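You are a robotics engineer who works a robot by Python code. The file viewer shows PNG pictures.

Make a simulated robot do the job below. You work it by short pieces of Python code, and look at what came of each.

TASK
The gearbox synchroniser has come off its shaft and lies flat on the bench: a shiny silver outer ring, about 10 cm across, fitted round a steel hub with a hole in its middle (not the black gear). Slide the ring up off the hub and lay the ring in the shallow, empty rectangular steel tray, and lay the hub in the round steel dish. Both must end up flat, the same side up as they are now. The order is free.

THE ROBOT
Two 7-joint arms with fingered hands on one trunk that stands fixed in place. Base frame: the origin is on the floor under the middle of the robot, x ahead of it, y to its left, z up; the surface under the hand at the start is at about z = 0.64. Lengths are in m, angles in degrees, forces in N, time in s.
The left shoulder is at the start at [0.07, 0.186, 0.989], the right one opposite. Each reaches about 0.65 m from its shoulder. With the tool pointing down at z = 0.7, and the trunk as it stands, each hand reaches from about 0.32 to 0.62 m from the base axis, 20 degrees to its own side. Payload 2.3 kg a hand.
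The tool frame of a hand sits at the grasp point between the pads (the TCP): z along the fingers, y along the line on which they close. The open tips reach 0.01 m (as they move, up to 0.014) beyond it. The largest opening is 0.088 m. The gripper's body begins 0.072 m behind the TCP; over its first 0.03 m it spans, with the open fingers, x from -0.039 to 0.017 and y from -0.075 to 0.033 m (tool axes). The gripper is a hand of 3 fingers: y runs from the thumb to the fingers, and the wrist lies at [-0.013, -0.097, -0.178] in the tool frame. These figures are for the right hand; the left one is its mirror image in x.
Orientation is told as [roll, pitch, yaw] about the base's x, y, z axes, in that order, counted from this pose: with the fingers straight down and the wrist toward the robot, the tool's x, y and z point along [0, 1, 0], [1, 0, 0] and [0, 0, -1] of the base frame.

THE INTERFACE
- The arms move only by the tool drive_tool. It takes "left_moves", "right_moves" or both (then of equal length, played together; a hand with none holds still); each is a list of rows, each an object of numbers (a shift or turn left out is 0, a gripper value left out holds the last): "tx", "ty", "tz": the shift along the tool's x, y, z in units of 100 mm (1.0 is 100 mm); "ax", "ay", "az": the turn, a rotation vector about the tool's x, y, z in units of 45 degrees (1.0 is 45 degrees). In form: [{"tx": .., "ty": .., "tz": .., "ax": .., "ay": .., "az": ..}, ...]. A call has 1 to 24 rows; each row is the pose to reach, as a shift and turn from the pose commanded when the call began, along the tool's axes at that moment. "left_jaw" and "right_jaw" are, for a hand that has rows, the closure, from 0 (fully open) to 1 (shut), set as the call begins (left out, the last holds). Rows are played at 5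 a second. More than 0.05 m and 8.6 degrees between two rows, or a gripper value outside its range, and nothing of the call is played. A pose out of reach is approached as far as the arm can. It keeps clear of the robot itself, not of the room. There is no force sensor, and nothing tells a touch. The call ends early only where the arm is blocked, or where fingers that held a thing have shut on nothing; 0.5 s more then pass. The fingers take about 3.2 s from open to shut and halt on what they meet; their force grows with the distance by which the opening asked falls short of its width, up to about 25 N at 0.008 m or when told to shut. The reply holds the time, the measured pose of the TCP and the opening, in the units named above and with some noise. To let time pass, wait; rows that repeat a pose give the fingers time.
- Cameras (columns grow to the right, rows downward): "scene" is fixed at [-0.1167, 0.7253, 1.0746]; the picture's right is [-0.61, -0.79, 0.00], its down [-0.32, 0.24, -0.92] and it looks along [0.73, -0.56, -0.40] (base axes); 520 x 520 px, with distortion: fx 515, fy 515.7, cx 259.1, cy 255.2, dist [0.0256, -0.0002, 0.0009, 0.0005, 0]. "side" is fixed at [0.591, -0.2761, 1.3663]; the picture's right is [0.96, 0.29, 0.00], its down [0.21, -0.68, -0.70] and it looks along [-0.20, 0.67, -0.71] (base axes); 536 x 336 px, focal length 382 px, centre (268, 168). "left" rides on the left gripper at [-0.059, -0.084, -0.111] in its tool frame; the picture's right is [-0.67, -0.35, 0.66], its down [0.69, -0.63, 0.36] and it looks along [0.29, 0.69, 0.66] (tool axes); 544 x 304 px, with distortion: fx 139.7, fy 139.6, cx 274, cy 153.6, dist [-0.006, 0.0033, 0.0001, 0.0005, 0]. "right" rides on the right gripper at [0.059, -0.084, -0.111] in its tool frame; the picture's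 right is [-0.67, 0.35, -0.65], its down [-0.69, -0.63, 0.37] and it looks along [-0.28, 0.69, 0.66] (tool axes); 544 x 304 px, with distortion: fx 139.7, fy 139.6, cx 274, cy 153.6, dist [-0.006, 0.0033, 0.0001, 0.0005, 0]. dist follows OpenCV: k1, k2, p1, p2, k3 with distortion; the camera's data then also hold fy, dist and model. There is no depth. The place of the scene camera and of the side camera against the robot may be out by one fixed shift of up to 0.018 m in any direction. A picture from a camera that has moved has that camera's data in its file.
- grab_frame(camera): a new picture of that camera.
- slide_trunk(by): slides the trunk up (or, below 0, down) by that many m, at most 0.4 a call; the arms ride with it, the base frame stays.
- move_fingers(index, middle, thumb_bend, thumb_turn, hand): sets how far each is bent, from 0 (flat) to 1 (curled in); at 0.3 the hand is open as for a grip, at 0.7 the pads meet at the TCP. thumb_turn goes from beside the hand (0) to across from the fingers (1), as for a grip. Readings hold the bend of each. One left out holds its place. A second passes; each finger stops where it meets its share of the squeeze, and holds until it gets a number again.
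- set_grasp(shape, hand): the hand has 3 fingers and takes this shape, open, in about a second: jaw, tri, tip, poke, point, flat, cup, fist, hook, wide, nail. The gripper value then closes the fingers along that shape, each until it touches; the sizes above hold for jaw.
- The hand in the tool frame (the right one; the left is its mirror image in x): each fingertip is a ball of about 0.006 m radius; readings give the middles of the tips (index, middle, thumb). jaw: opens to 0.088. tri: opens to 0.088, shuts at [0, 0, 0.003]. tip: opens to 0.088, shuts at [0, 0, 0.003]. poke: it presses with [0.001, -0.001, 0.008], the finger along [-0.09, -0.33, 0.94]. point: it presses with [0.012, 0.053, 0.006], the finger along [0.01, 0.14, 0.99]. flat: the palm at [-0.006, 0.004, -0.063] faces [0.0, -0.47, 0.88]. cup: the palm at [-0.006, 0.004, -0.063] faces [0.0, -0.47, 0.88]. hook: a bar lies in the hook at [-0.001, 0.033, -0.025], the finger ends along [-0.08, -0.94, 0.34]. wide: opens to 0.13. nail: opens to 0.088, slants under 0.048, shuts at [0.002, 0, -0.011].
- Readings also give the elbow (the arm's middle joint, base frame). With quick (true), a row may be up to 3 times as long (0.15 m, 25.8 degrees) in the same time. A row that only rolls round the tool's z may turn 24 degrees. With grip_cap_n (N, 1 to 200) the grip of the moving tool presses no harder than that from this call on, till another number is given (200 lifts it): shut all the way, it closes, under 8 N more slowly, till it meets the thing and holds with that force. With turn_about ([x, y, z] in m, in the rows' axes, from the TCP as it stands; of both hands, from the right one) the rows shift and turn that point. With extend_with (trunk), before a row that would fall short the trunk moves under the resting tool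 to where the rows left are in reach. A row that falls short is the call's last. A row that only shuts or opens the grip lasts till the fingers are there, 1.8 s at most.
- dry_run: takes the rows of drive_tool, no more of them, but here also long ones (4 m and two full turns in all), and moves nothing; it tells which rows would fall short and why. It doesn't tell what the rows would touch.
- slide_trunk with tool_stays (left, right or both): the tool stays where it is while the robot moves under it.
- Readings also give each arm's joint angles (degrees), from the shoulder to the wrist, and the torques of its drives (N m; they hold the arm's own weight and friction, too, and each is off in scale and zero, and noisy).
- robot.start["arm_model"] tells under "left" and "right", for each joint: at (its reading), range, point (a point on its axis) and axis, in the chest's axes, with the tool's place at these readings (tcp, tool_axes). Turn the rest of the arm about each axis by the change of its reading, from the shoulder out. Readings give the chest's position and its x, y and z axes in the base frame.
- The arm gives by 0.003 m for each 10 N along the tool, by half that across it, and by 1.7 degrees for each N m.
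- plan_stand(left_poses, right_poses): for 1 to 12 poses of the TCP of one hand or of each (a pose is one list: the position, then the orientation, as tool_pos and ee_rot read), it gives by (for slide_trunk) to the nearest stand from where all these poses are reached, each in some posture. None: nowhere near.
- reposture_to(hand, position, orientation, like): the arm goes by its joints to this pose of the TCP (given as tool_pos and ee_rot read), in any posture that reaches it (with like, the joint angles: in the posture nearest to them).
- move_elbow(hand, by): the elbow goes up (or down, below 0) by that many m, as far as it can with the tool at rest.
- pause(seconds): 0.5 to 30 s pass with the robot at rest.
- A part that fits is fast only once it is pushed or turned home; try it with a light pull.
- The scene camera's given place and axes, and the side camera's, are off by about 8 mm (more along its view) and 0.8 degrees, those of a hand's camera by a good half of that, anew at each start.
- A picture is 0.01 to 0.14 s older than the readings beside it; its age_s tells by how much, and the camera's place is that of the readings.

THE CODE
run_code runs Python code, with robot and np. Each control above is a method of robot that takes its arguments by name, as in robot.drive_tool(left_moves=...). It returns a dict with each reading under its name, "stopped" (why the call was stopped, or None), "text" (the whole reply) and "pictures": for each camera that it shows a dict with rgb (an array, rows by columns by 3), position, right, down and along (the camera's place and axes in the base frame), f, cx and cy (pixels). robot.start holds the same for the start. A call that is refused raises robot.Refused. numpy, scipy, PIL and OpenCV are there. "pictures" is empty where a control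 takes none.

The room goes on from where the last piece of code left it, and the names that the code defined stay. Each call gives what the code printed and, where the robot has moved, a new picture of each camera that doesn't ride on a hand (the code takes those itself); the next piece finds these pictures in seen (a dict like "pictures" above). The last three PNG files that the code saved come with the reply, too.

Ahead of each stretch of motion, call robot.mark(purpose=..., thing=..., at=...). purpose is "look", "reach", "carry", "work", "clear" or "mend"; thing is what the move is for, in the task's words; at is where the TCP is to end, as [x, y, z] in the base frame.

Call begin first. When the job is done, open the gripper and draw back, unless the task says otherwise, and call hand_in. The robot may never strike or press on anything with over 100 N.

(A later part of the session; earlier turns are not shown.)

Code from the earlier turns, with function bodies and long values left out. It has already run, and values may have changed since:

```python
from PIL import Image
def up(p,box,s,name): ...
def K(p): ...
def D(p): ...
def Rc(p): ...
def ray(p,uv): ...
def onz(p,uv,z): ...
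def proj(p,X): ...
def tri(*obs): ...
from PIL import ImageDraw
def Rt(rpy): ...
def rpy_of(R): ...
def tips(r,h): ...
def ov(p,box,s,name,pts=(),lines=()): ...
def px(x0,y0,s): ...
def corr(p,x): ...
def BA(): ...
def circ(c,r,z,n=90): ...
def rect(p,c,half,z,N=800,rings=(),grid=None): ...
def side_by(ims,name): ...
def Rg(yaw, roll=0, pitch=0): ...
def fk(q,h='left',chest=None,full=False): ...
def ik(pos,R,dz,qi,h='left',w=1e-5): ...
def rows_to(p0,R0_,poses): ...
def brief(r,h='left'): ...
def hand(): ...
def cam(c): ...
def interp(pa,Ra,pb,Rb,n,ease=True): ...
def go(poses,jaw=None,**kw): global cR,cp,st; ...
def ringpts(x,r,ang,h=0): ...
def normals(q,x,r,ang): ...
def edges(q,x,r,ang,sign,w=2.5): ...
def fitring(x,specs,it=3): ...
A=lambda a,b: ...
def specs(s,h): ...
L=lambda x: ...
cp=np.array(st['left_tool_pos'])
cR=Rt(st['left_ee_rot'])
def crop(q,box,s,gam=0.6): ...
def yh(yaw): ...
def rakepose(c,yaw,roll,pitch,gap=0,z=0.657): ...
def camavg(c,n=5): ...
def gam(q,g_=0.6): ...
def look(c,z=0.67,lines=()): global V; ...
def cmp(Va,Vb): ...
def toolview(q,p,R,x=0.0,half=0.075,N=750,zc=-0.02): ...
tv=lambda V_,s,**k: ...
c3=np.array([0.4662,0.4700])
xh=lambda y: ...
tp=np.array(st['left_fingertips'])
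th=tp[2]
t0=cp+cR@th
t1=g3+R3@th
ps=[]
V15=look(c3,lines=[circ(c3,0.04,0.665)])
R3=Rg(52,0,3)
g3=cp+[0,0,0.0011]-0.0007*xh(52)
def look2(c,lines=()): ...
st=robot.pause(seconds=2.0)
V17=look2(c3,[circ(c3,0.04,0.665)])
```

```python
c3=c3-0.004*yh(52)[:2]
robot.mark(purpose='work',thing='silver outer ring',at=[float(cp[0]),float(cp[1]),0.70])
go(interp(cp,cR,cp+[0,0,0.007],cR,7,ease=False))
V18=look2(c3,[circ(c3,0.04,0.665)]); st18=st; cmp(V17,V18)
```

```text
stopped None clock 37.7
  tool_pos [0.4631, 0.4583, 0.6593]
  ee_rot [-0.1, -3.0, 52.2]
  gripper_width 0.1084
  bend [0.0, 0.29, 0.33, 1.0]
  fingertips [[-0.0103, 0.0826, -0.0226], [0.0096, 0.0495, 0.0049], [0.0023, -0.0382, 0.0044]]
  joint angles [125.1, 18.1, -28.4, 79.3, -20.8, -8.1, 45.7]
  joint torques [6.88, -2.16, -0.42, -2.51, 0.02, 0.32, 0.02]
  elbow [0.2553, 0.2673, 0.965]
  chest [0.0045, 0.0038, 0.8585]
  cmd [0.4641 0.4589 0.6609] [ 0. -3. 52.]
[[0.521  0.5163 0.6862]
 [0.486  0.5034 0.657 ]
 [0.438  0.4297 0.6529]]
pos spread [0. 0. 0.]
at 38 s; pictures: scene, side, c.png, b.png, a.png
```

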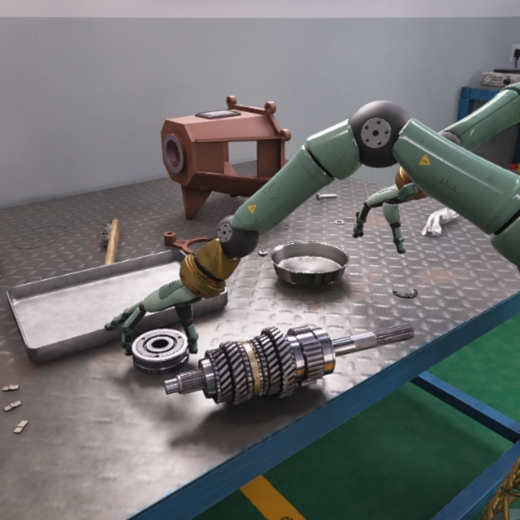

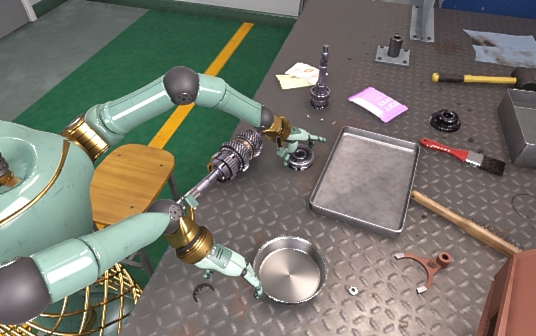

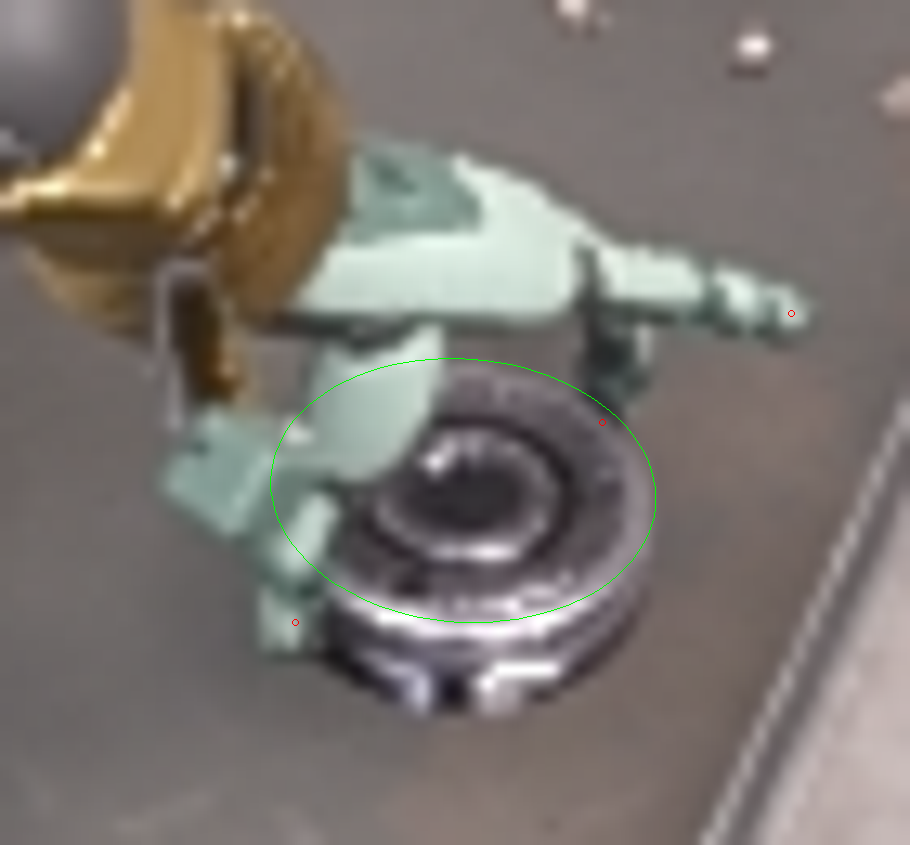

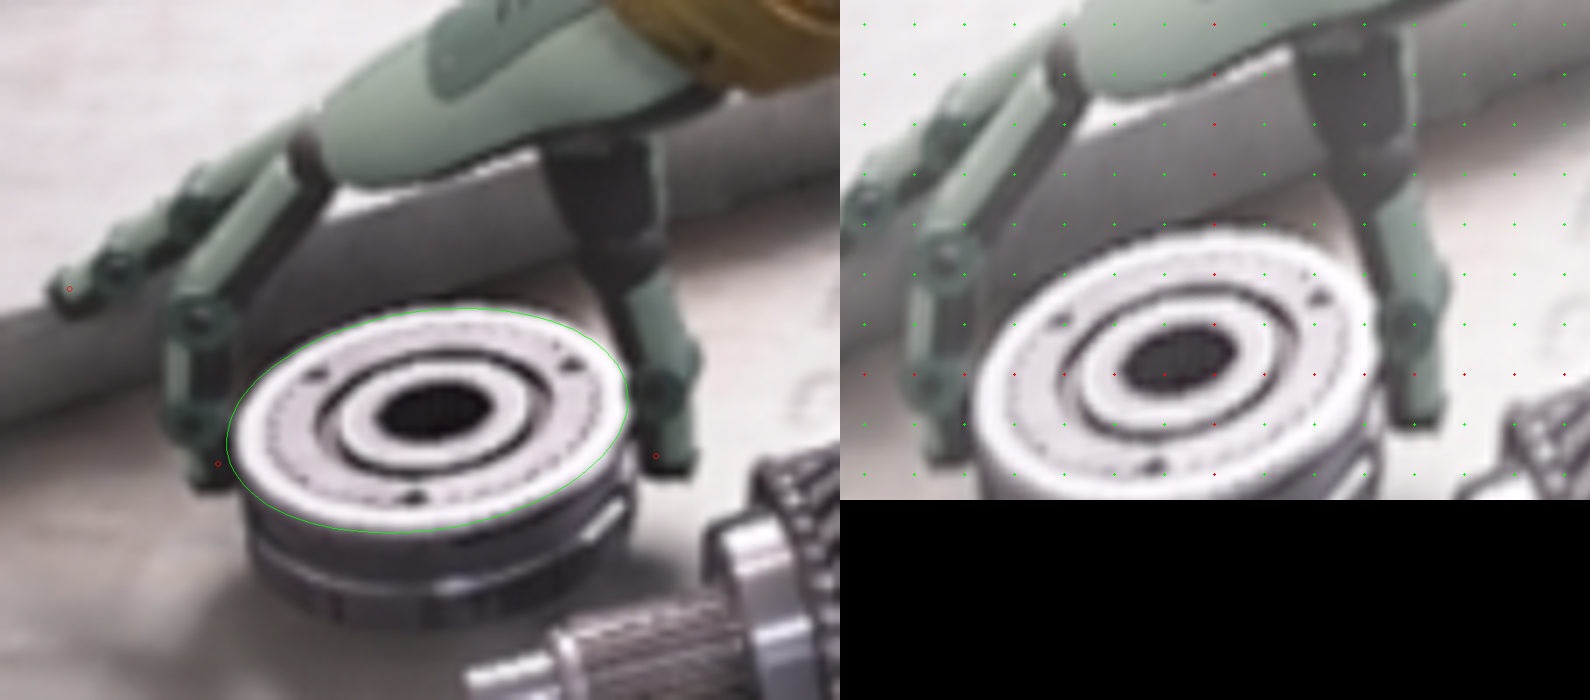

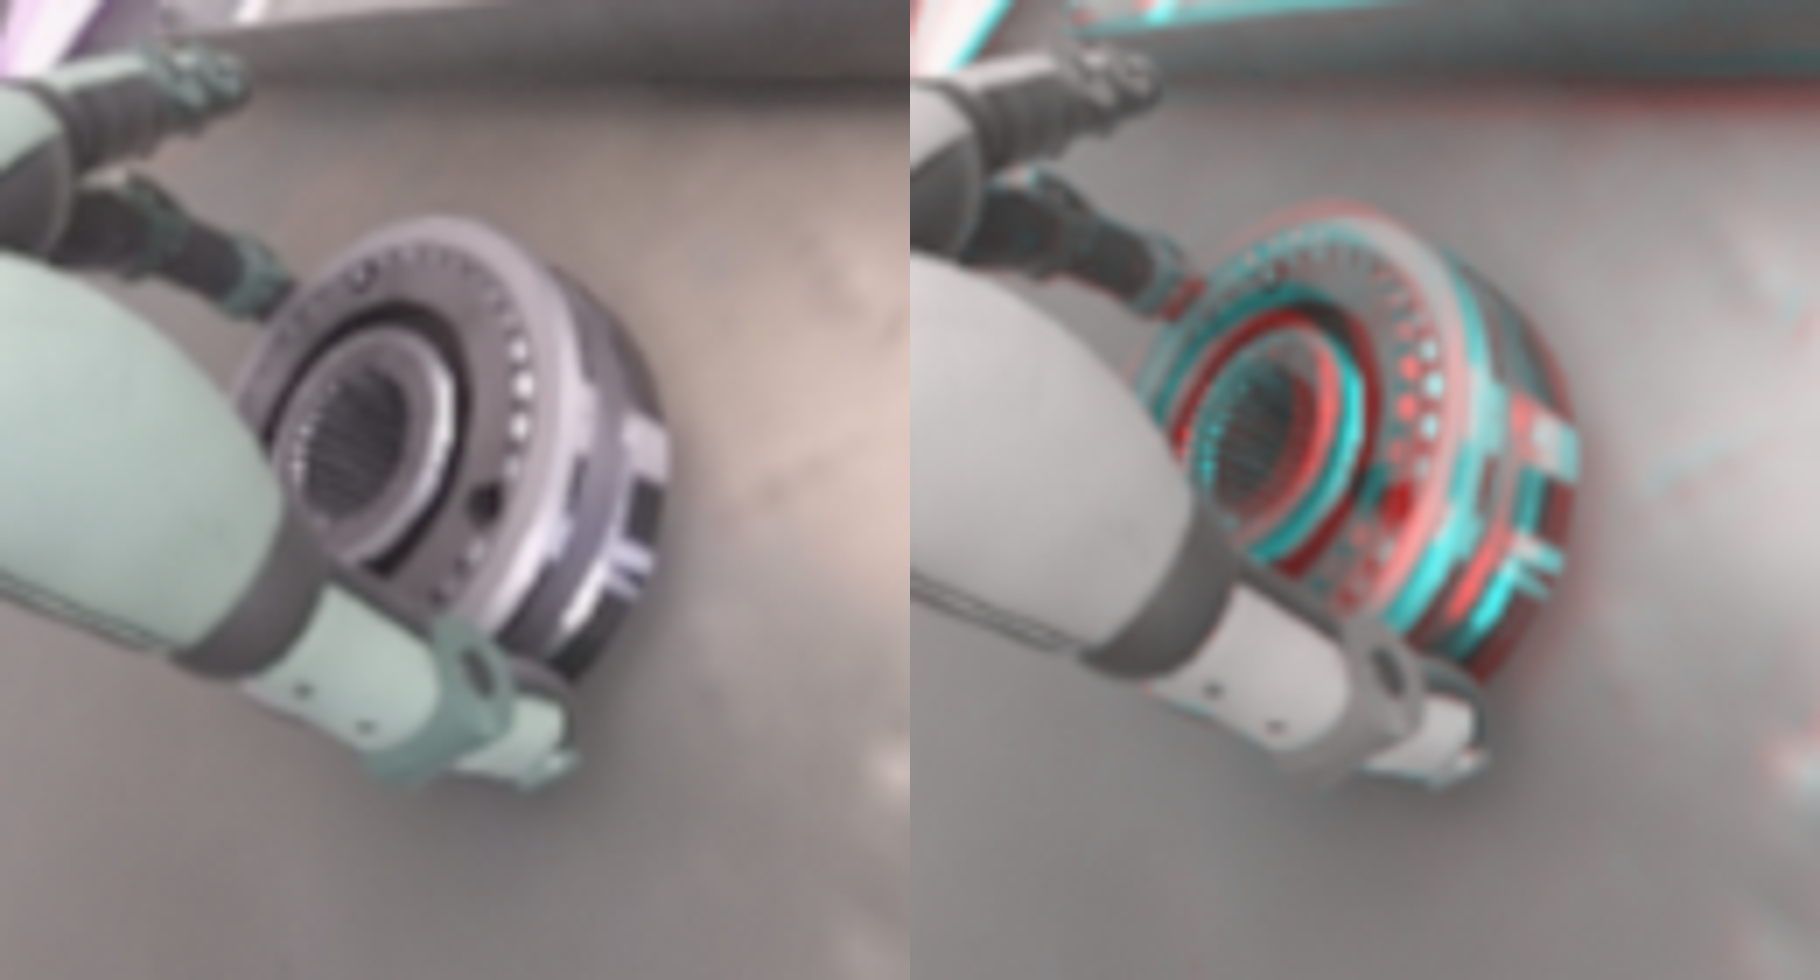

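```python
robot.mark(purpose='mend',thing='silver outer ring',at=[float(v) for v in cp])
st=robot.move_fingers(thumb_bend=0.65,hand='left'); brief(st); print(tips(st,'left')); print(st['text'][-600:])
V19=look2(c3,[circ(c3,0.04,0.665)]); st19=st; cmp(V18,V19)
```

```text
stopped None clock 38.9
  tool_pos [0.4634, 0.4582, 0.6596]
  ee_rot [-0.1, -3.2, 52.3]
  gripper_width 0.1142
  bend [0.0, 0.34, 0.33, 1.0]
  fingertips [[-0.0103, 0.0826, -0.0226], [0.0108, 0.0448, 0.0059], [0.0056, -0.0441, 0.0019]]
  joint angles [125.1, 18.1, -28.4, 79.3, -20.8, -8.1, 45.7]
  joint torques [6.22, -1.67, -0.45, -1.91, -0.01, 0.19, 0.03]
  elbow [0.2591, 0.2667, 0.963]
  chest [0.0045, 0.0037, 0.8585]
[[0.5212 0.5162 0.6868]
 [0.4824 0.5005 0.6562]
 [0.4321 0.4269 0.6552]]
2591, 0.2667, 0.963]
right_tool_pos: [0.4387, 0.034, 0.718]
right_ee_rot: [-0.2, 0.1, 0.2]
right_gripper_width: 0.0877
right_shape: jaw
right_bend: [0.3, 0.3, 0.3, 0.97]
right_fingertips: [[0.0049, 0.0488, 0.0018], [-0.0085, 0.0495, 0.0031], [-0.0006, -0.0497, 0.0012]]
right_joint angles: [122.4, 0.7, 62.3, 92.3, 83.4, 62.5, -85.7]
right_joint torques: [4.51, 1.67, 1.84, -2.21, -0.21, 0.03, 0.0]
right_elbow: [0.2686, -0.1686, 0.9721]
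trunk travel left (down, up): [-0.416, 0.424]
chest position: [0.0045, 0.0037, 0.8585]
chest axes: [[1.0, 0.0, -0.006], [0.0, 1.0, -0.0033], [0.006, 0.0033, 1.0]]
pos spread [0. 0. 0.]
at 39 s; pictures: scene, side, c.png, b.png, a.png
```

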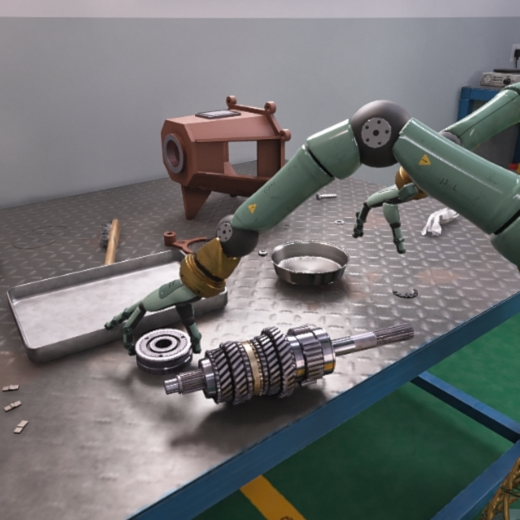

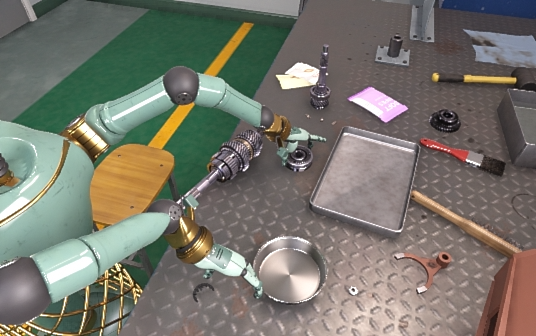

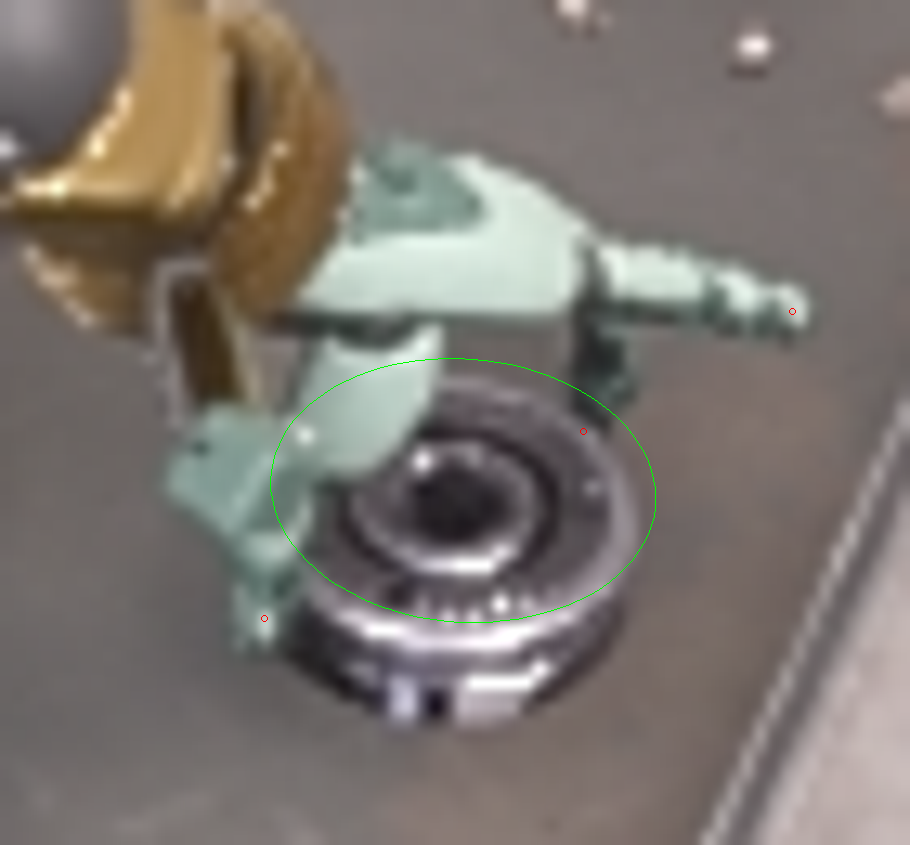

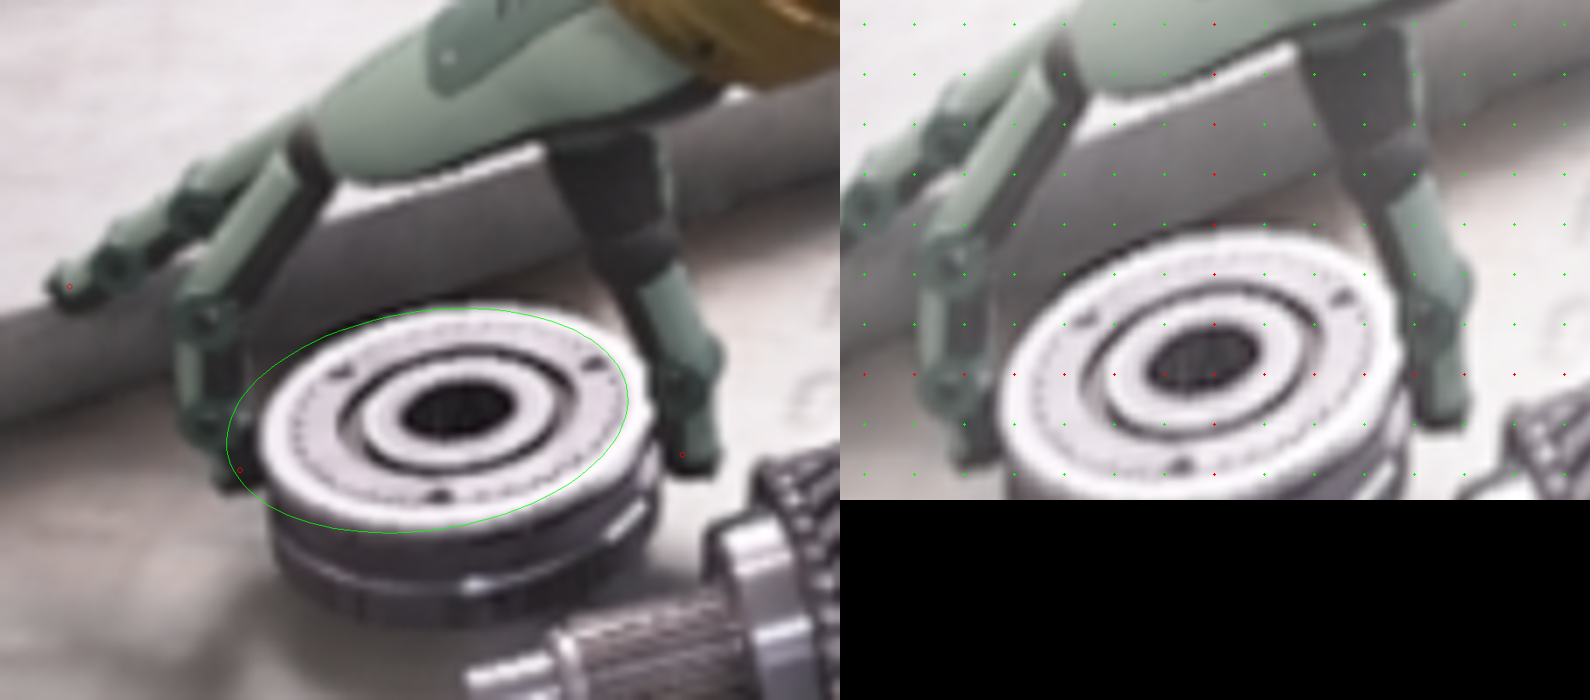

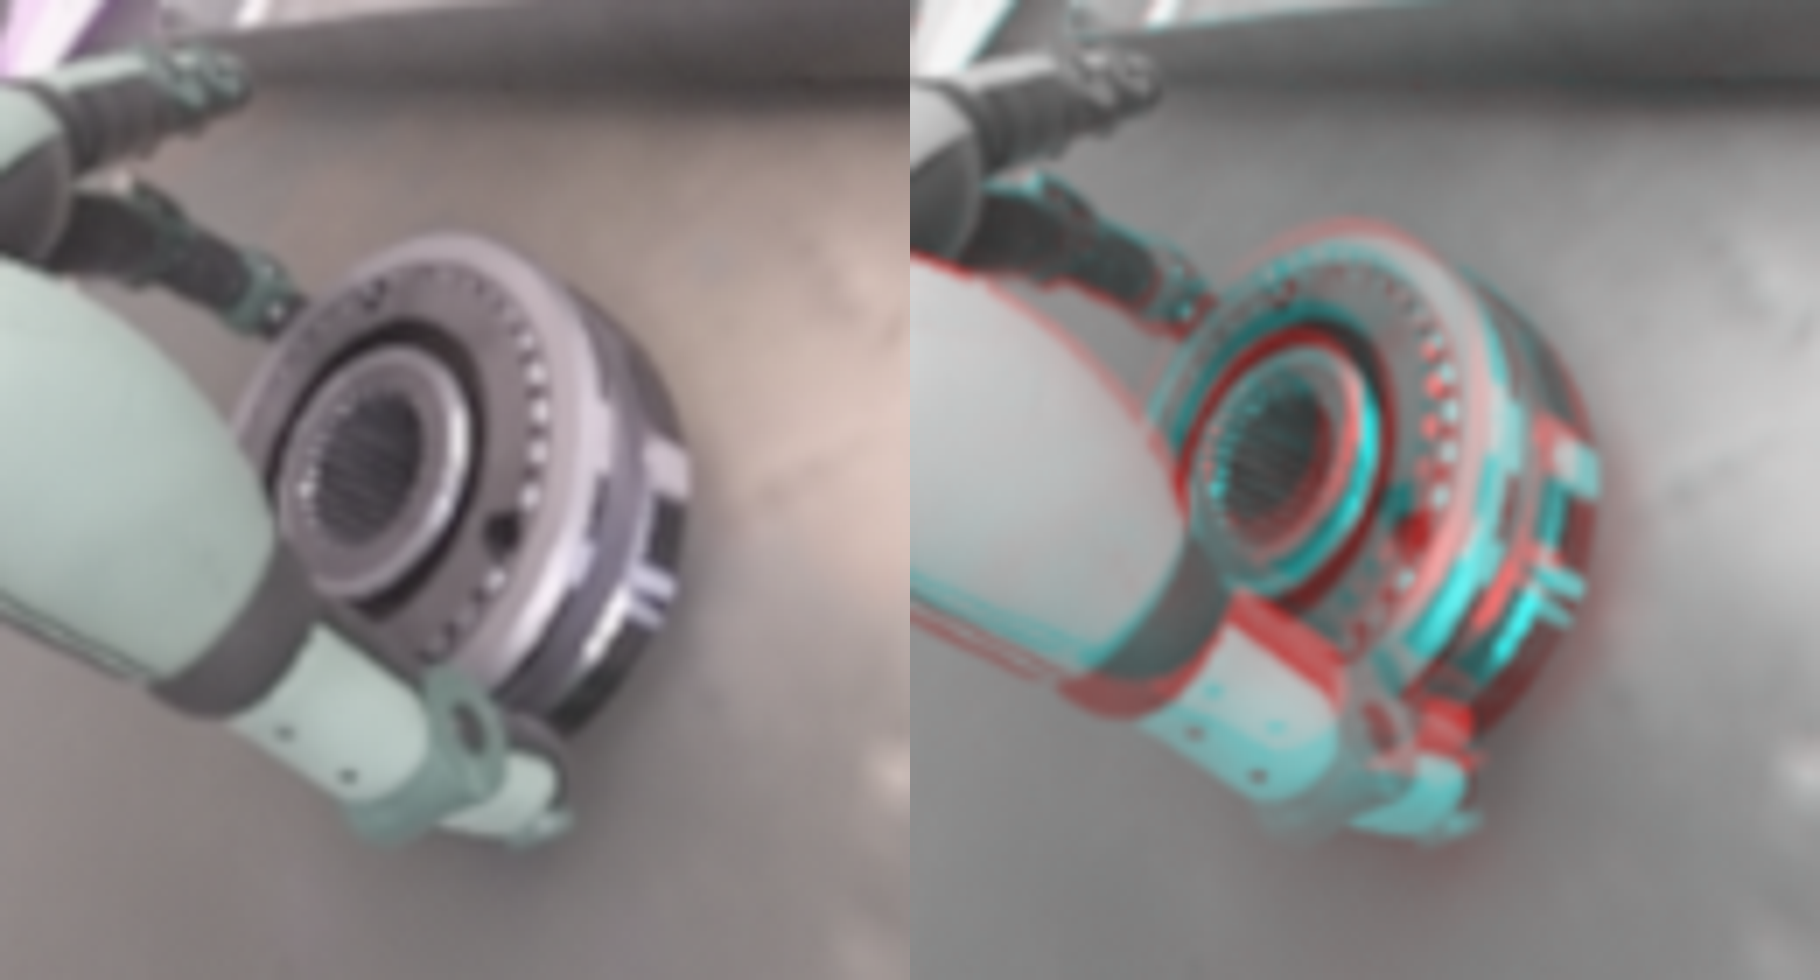

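```python
st=robot.pause(seconds=2.5); brief(st); print(tips(st,'left'))
c3=c3-0.005*yh(52)[:2]
V20=look2(c3,[circ(c3,0.04,0.665)]); st20=st; cmp(V19,V20)
def rect3(Vn,c,z=0.665,name='c.png'):
    ims=[]
    for k in('left','scene','side'):
        im=rect(gam(Vn[k]),c,0.07,z,560,rings=(.01,.02,.04)); d=ImageDraw.Draw(im)
        for t in tips(st,'left'):
            u,v=279.5-(t[1]-c[1])*559/.14,279.5-(t[0]-c[0])*559/.14; d.ellipse([u-24,v-24,u+24,v+24],outline=(255,0,0))
        ims.append(im)
    side_by(ims,name)
rect3(V20,c3)
```

```text
stopped None clock 41.4
  tool_pos [0.4634, 0.4583, 0.6597]
  ee_rot [-0.1, -3.3, 52.2]
  gripper_width 0.1207
  bend [0.0, 0.4, 0.07, 1.0]
  fingertips [[-0.0103, 0.0826, -0.0226], [0.0102, 0.0365, 0.0064], [0.0044, -0.051, -0.0002]]
  joint angles [125.1, 18.1, -28.4, 79.3, -20.8, -8.0, 45.7]
  joint torques [5.95, -2.4, -0.51, -1.78, 0.02, 0.18, 0.07]
  elbow [0.2591, 0.2667, 0.963]
  chest [0.0045, 0.0037, 0.8585]
[[0.5213 0.5161 0.687 ]
 [0.4779 0.4936 0.6554]
 [0.4287 0.4208 0.657 ]]
pos spread [0. 0. 0.]
at 41 s; pictures: scene, side, b.png, a.png, c.png
```

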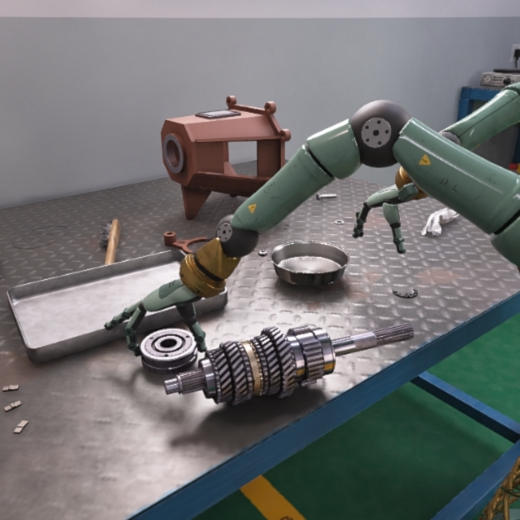

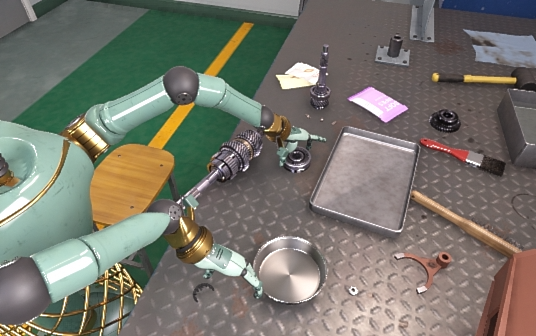

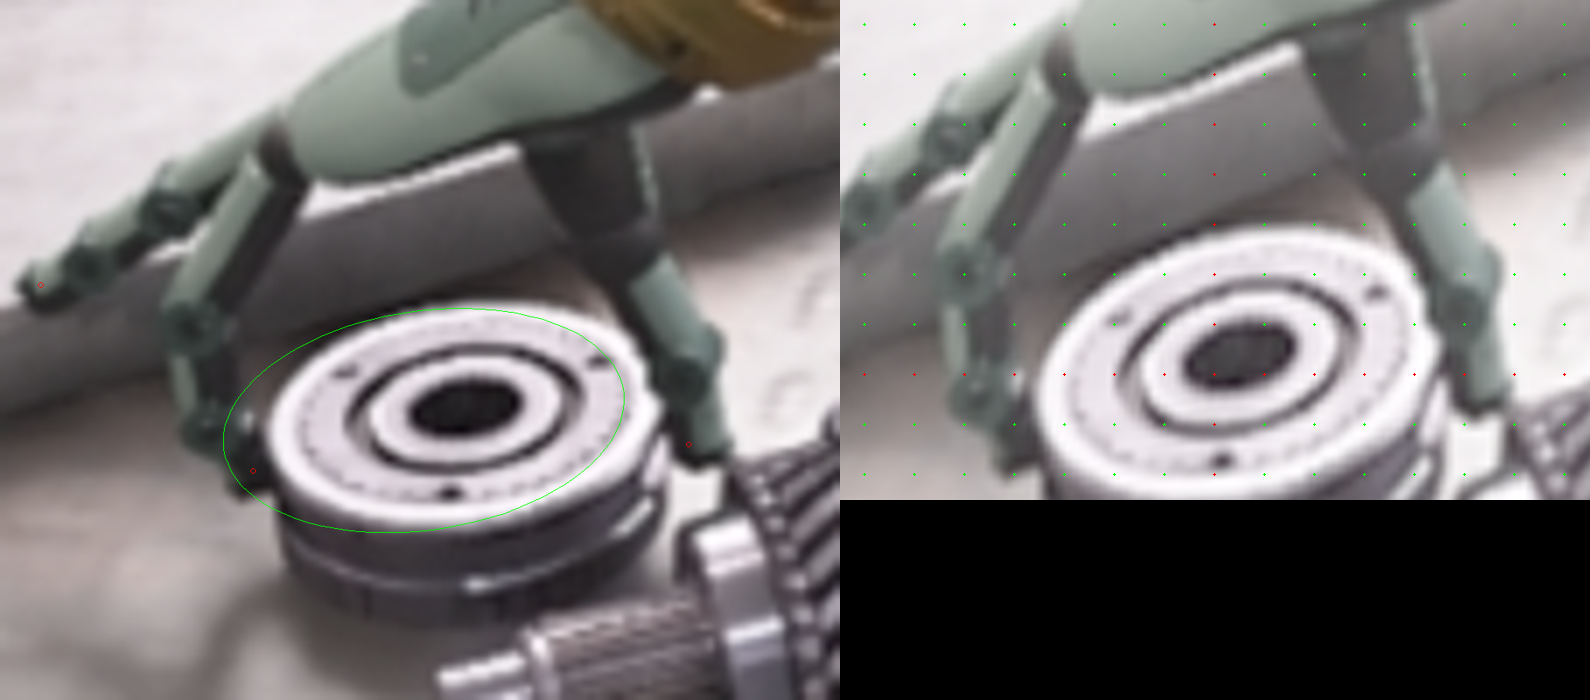

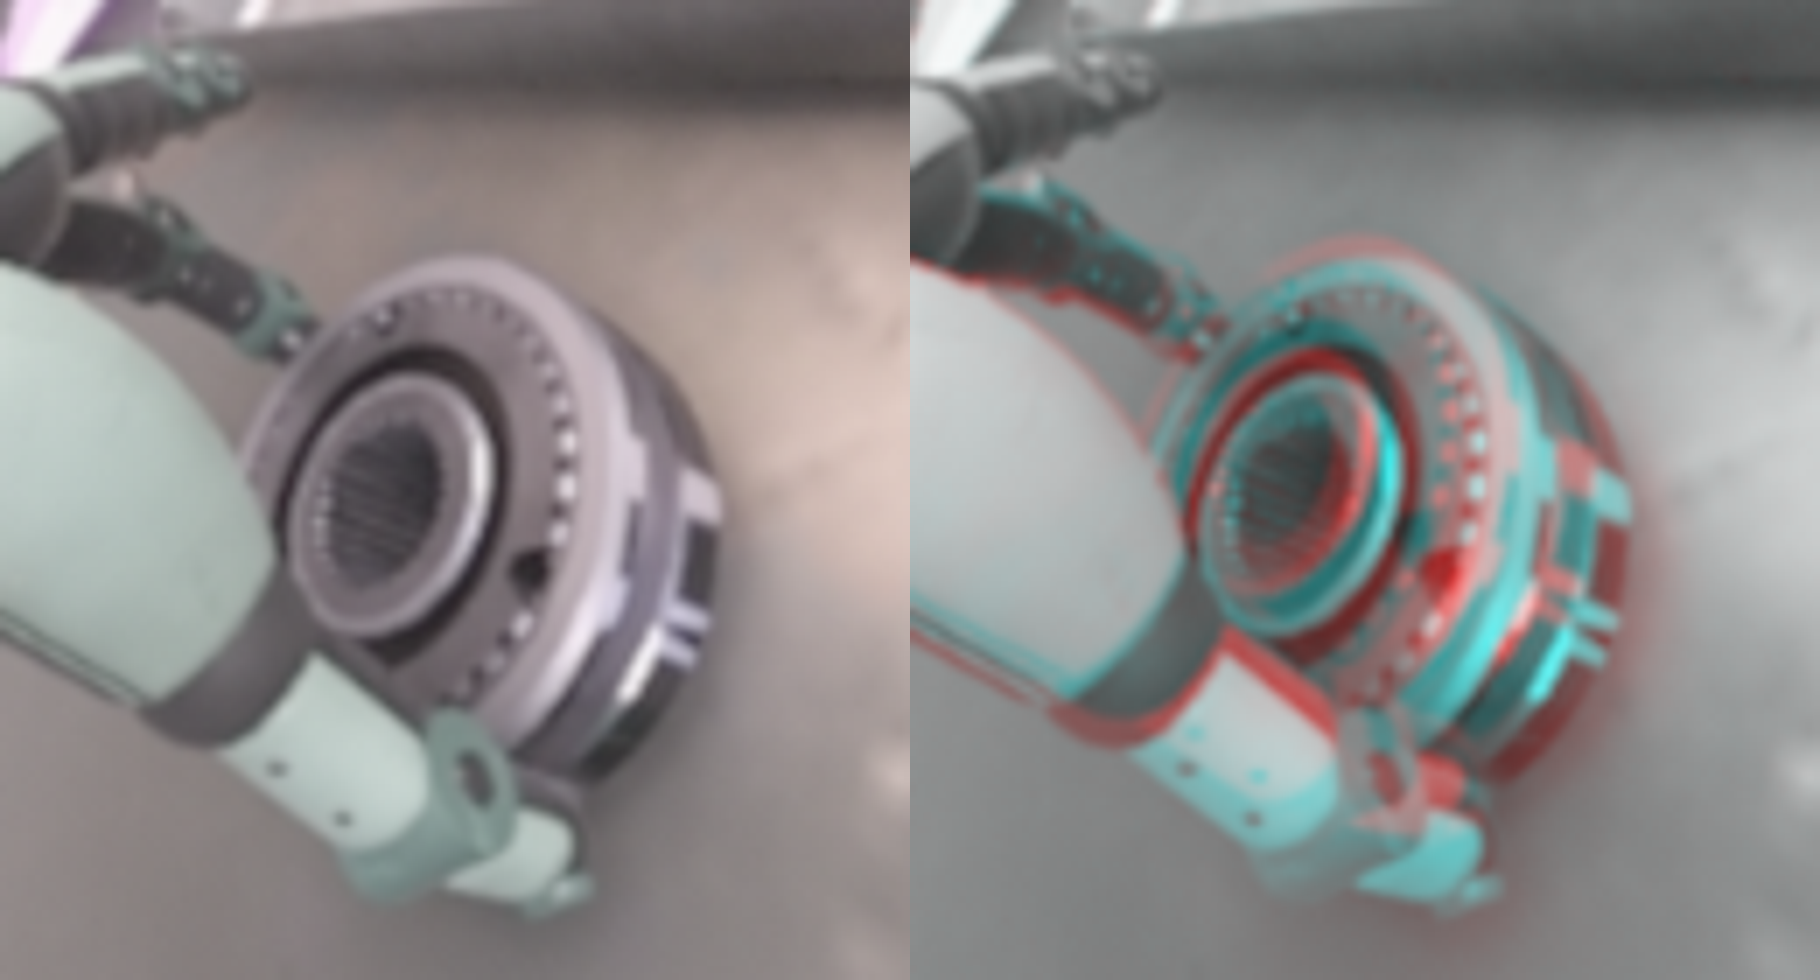

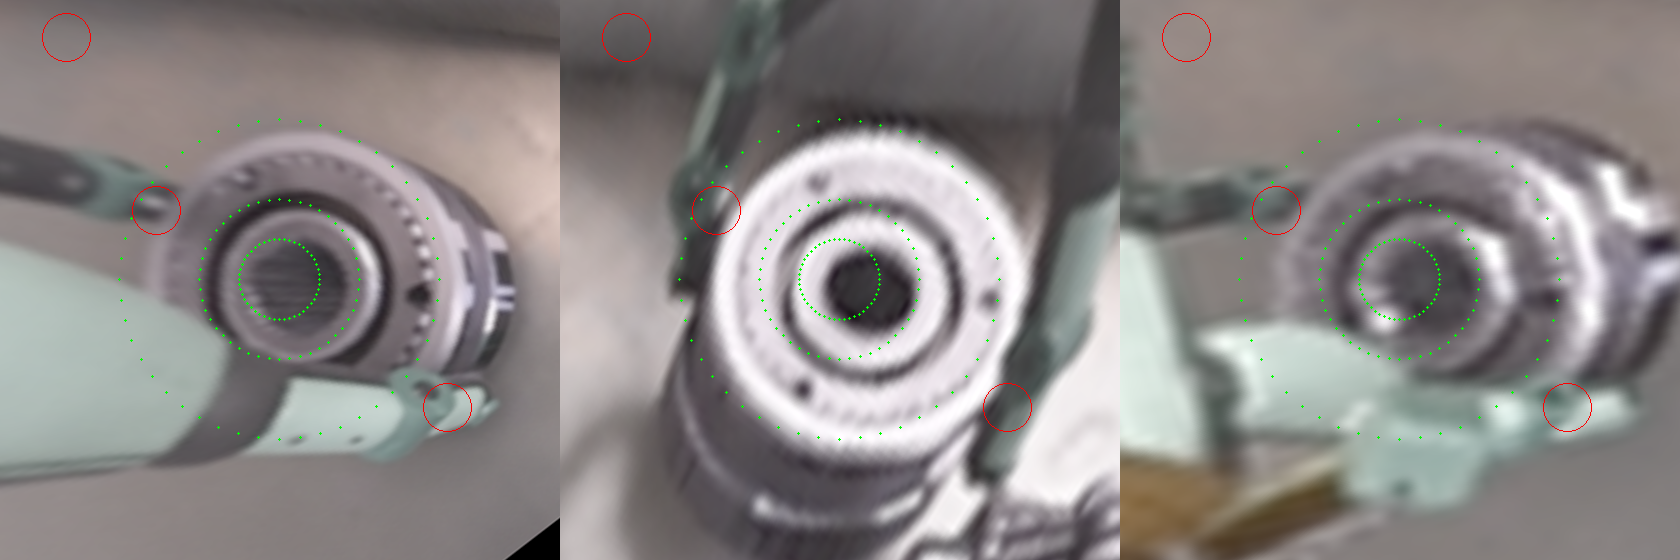

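```python
c4=np.array([0.4596,0.4560])
st=robot.move_fingers(middle=0.25,hand='left'); brief(st)
R4=Rg(52,0,1); g4=cp+[0,0,0.0005]-0.0170*yh(52)-0.004*xh(52)
robot.mark(purpose='mend',thing='silver outer ring',at=[float(v) for v in g4])
go(interp(cp,cR,g4,R4,5),grip_cap_n=200)
st=robot.move_fingers(thumb_bend=0.46,hand='left'); brief(st); print(tips(st,'left'))
V21=look2(c4,[circ(c4,0.04,0.665)]); st21=st; rect3(V21,c4)
```

```text
stopped None clock 42.3
  tool_pos [0.4633, 0.4565, 0.6601]
  ee_rot [-0.1, -3.3, 52.2]
  gripper_width 0.1211
  bend [0.0, 0.25, 0.08, 1.0]
  fingertips [[-0.0103, 0.0826, -0.0226], [0.0082, 0.0554, 0.0032], [0.0044, -0.051, -0.0002]]
  joint angles [125.2, 18.1, -28.5, 79.5, -20.8, -7.9, 45.7]
  joint torques [6.31, -2.33, -0.98, -1.96, -0.03, 0.41, 0.03]
  elbow [0.2591, 0.2667, 0.963]
  chest [0.004, 0.003, 0.8585]
stopped None clock 43.7
  tool_pos [0.455, 0.4404, 0.6615]
  ee_rot [-0.1, -1.1, 52.2]
  gripper_width 0.1188
  bend [0.0, 0.24, 0.33, 1.0]
  fingertips [[-0.0097, 0.0811, -0.0212], [0.0085, 0.0576, 0.0024], [0.0044, -0.051, -0.0002]]
  joint angles [127.5, 16.3, -28.2, 83.5, -20.3, -8.7, 45.9]
  joint torques [6.3, -2.24, -0.6, -1.78, -0.02, 0.21, 0.03]
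  elbow [0.255, 0.2616, 0.9752]
  chest [0.0042, 0.0033, 0.8585]
  cmd [0.4568 0.4431 0.6614] [-0. -1. 52.]
[[0.5121 0.4982 0.6843]
 [0.4836 0.4911 0.6602]
 [0.4203 0.4028 0.6607]]
stopped None clock 45.0
  tool_pos [0.4552, 0.4405, 0.6615]
  ee_rot [-0.1, -1.1, 52.2]
  gripper_width 0.1109
  bend [0.0, 0.26, 0.33, 1.0]
  fingertips [[-0.0097, 0.0811, -0.0212], [0.0085, 0.0561, 0.0025], [0.0071, -0.042, 0.0017]]
  joint angles [127.6, 16.2, -28.2, 83.6, -20.3, -8.7, 45.9]
  joint torques [5.58, -1.68, -0.25, -1.7, 0.0, 0.07, 0.01]
  elbow [0.2519, 0.2587, 0.9722]
  chest [0.0044, 0.0035, 0.8585]
[[0.5123 0.4983 0.6843]
 [0.4829 0.4901 0.6601]
 [0.4239 0.4117 0.659 ]]
pos spread [0. 0. 0.]
at 45 s; pictures: scene, side, a.png, b.png, c.png
```

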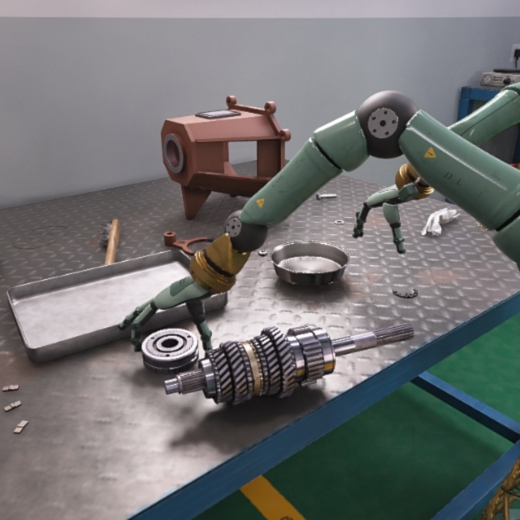

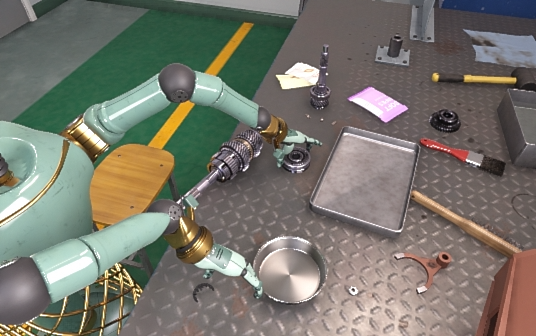

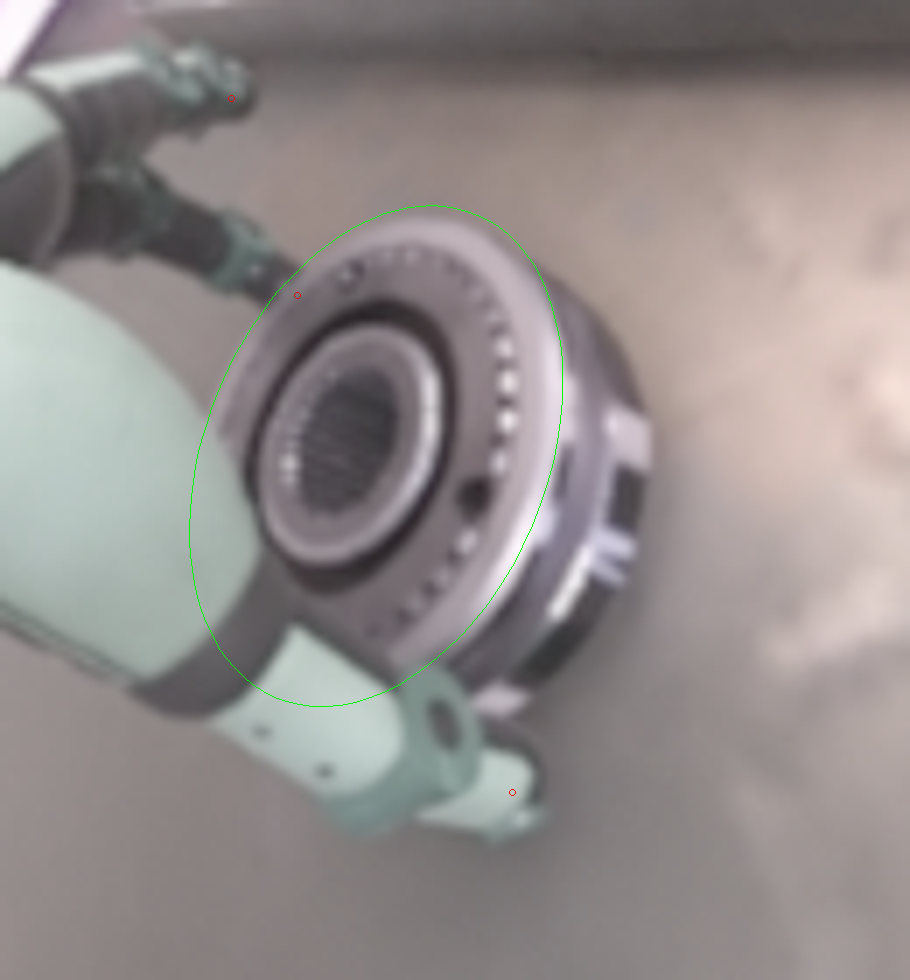

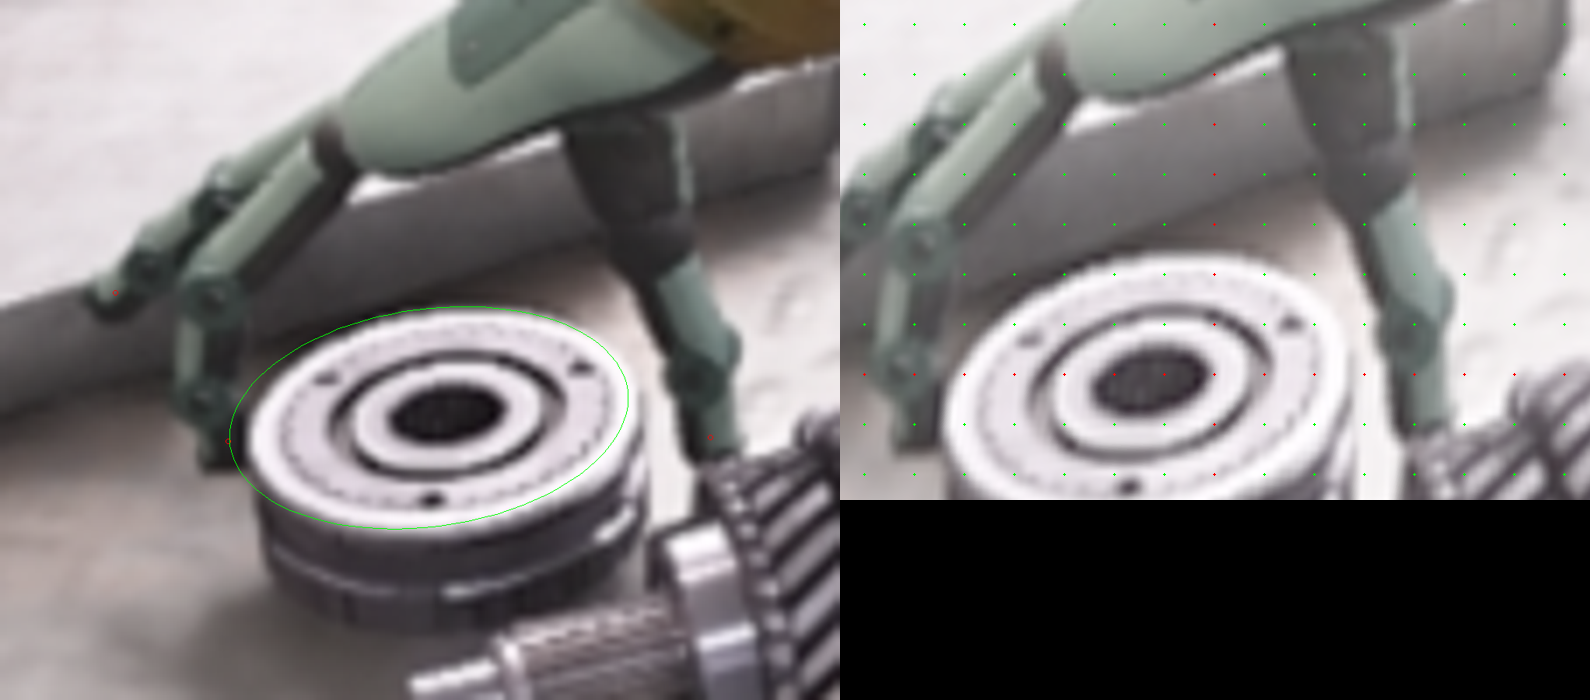

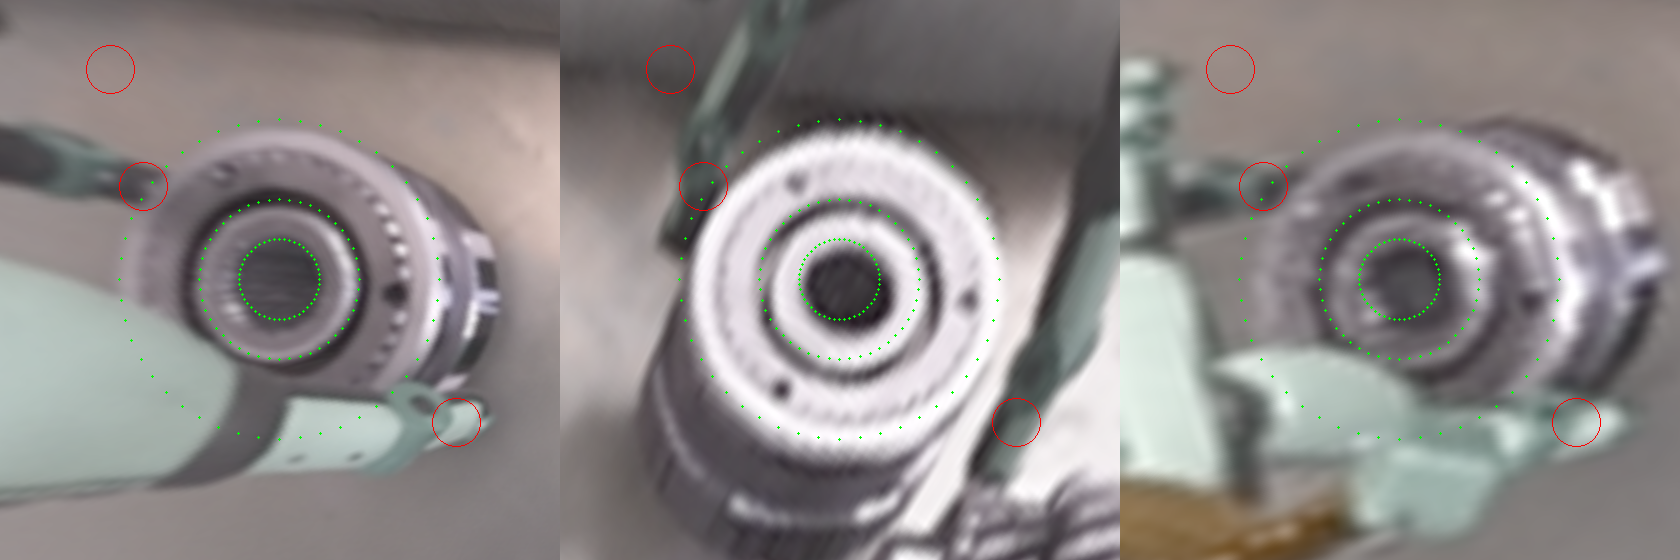

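```python
c4=np.array([0.4584,0.4552])
go(interp(cp,cR,cp+[0,0,-0.0045]+0.001*yh(52),cR,8))
V22=look2(c4,[circ(c4,0.04,0.665)]); st22=st; rect3(V22,c4)
```

```text
stopped None clock 46.8
  tool_pos [0.4567, 0.4412, 0.6564]
  ee_rot [-0.2, -1.1, 52.2]
  gripper_width 0.1112
  bend [0.0, 0.25, 0.33, 1.0]
  fingertips [[-0.0097, 0.0811, -0.0212], [0.0102, 0.0565, 0.0015], [0.0071, -0.042, 0.0017]]
  joint angles [126.6, 16.5, -28.1, 83.1, -20.2, -8.2, 46.0]
  joint torques [5.81, -2.31, -0.84, -1.92, -0.01, 0.35, 0.07]
  elbow [0.2578, 0.2648, 0.9737]
  chest [0.004, 0.003, 0.8585]
  cmd [0.4574 0.4438 0.6569] [-0. -1. 52.]
[[0.5138 0.499  0.6792]
 [0.4833 0.4921 0.6559]
 [0.4254 0.4124 0.6539]]
pos spread [0. 0. 0.]
at 47 s; pictures: scene, side, a.png, b.png, c.png
```

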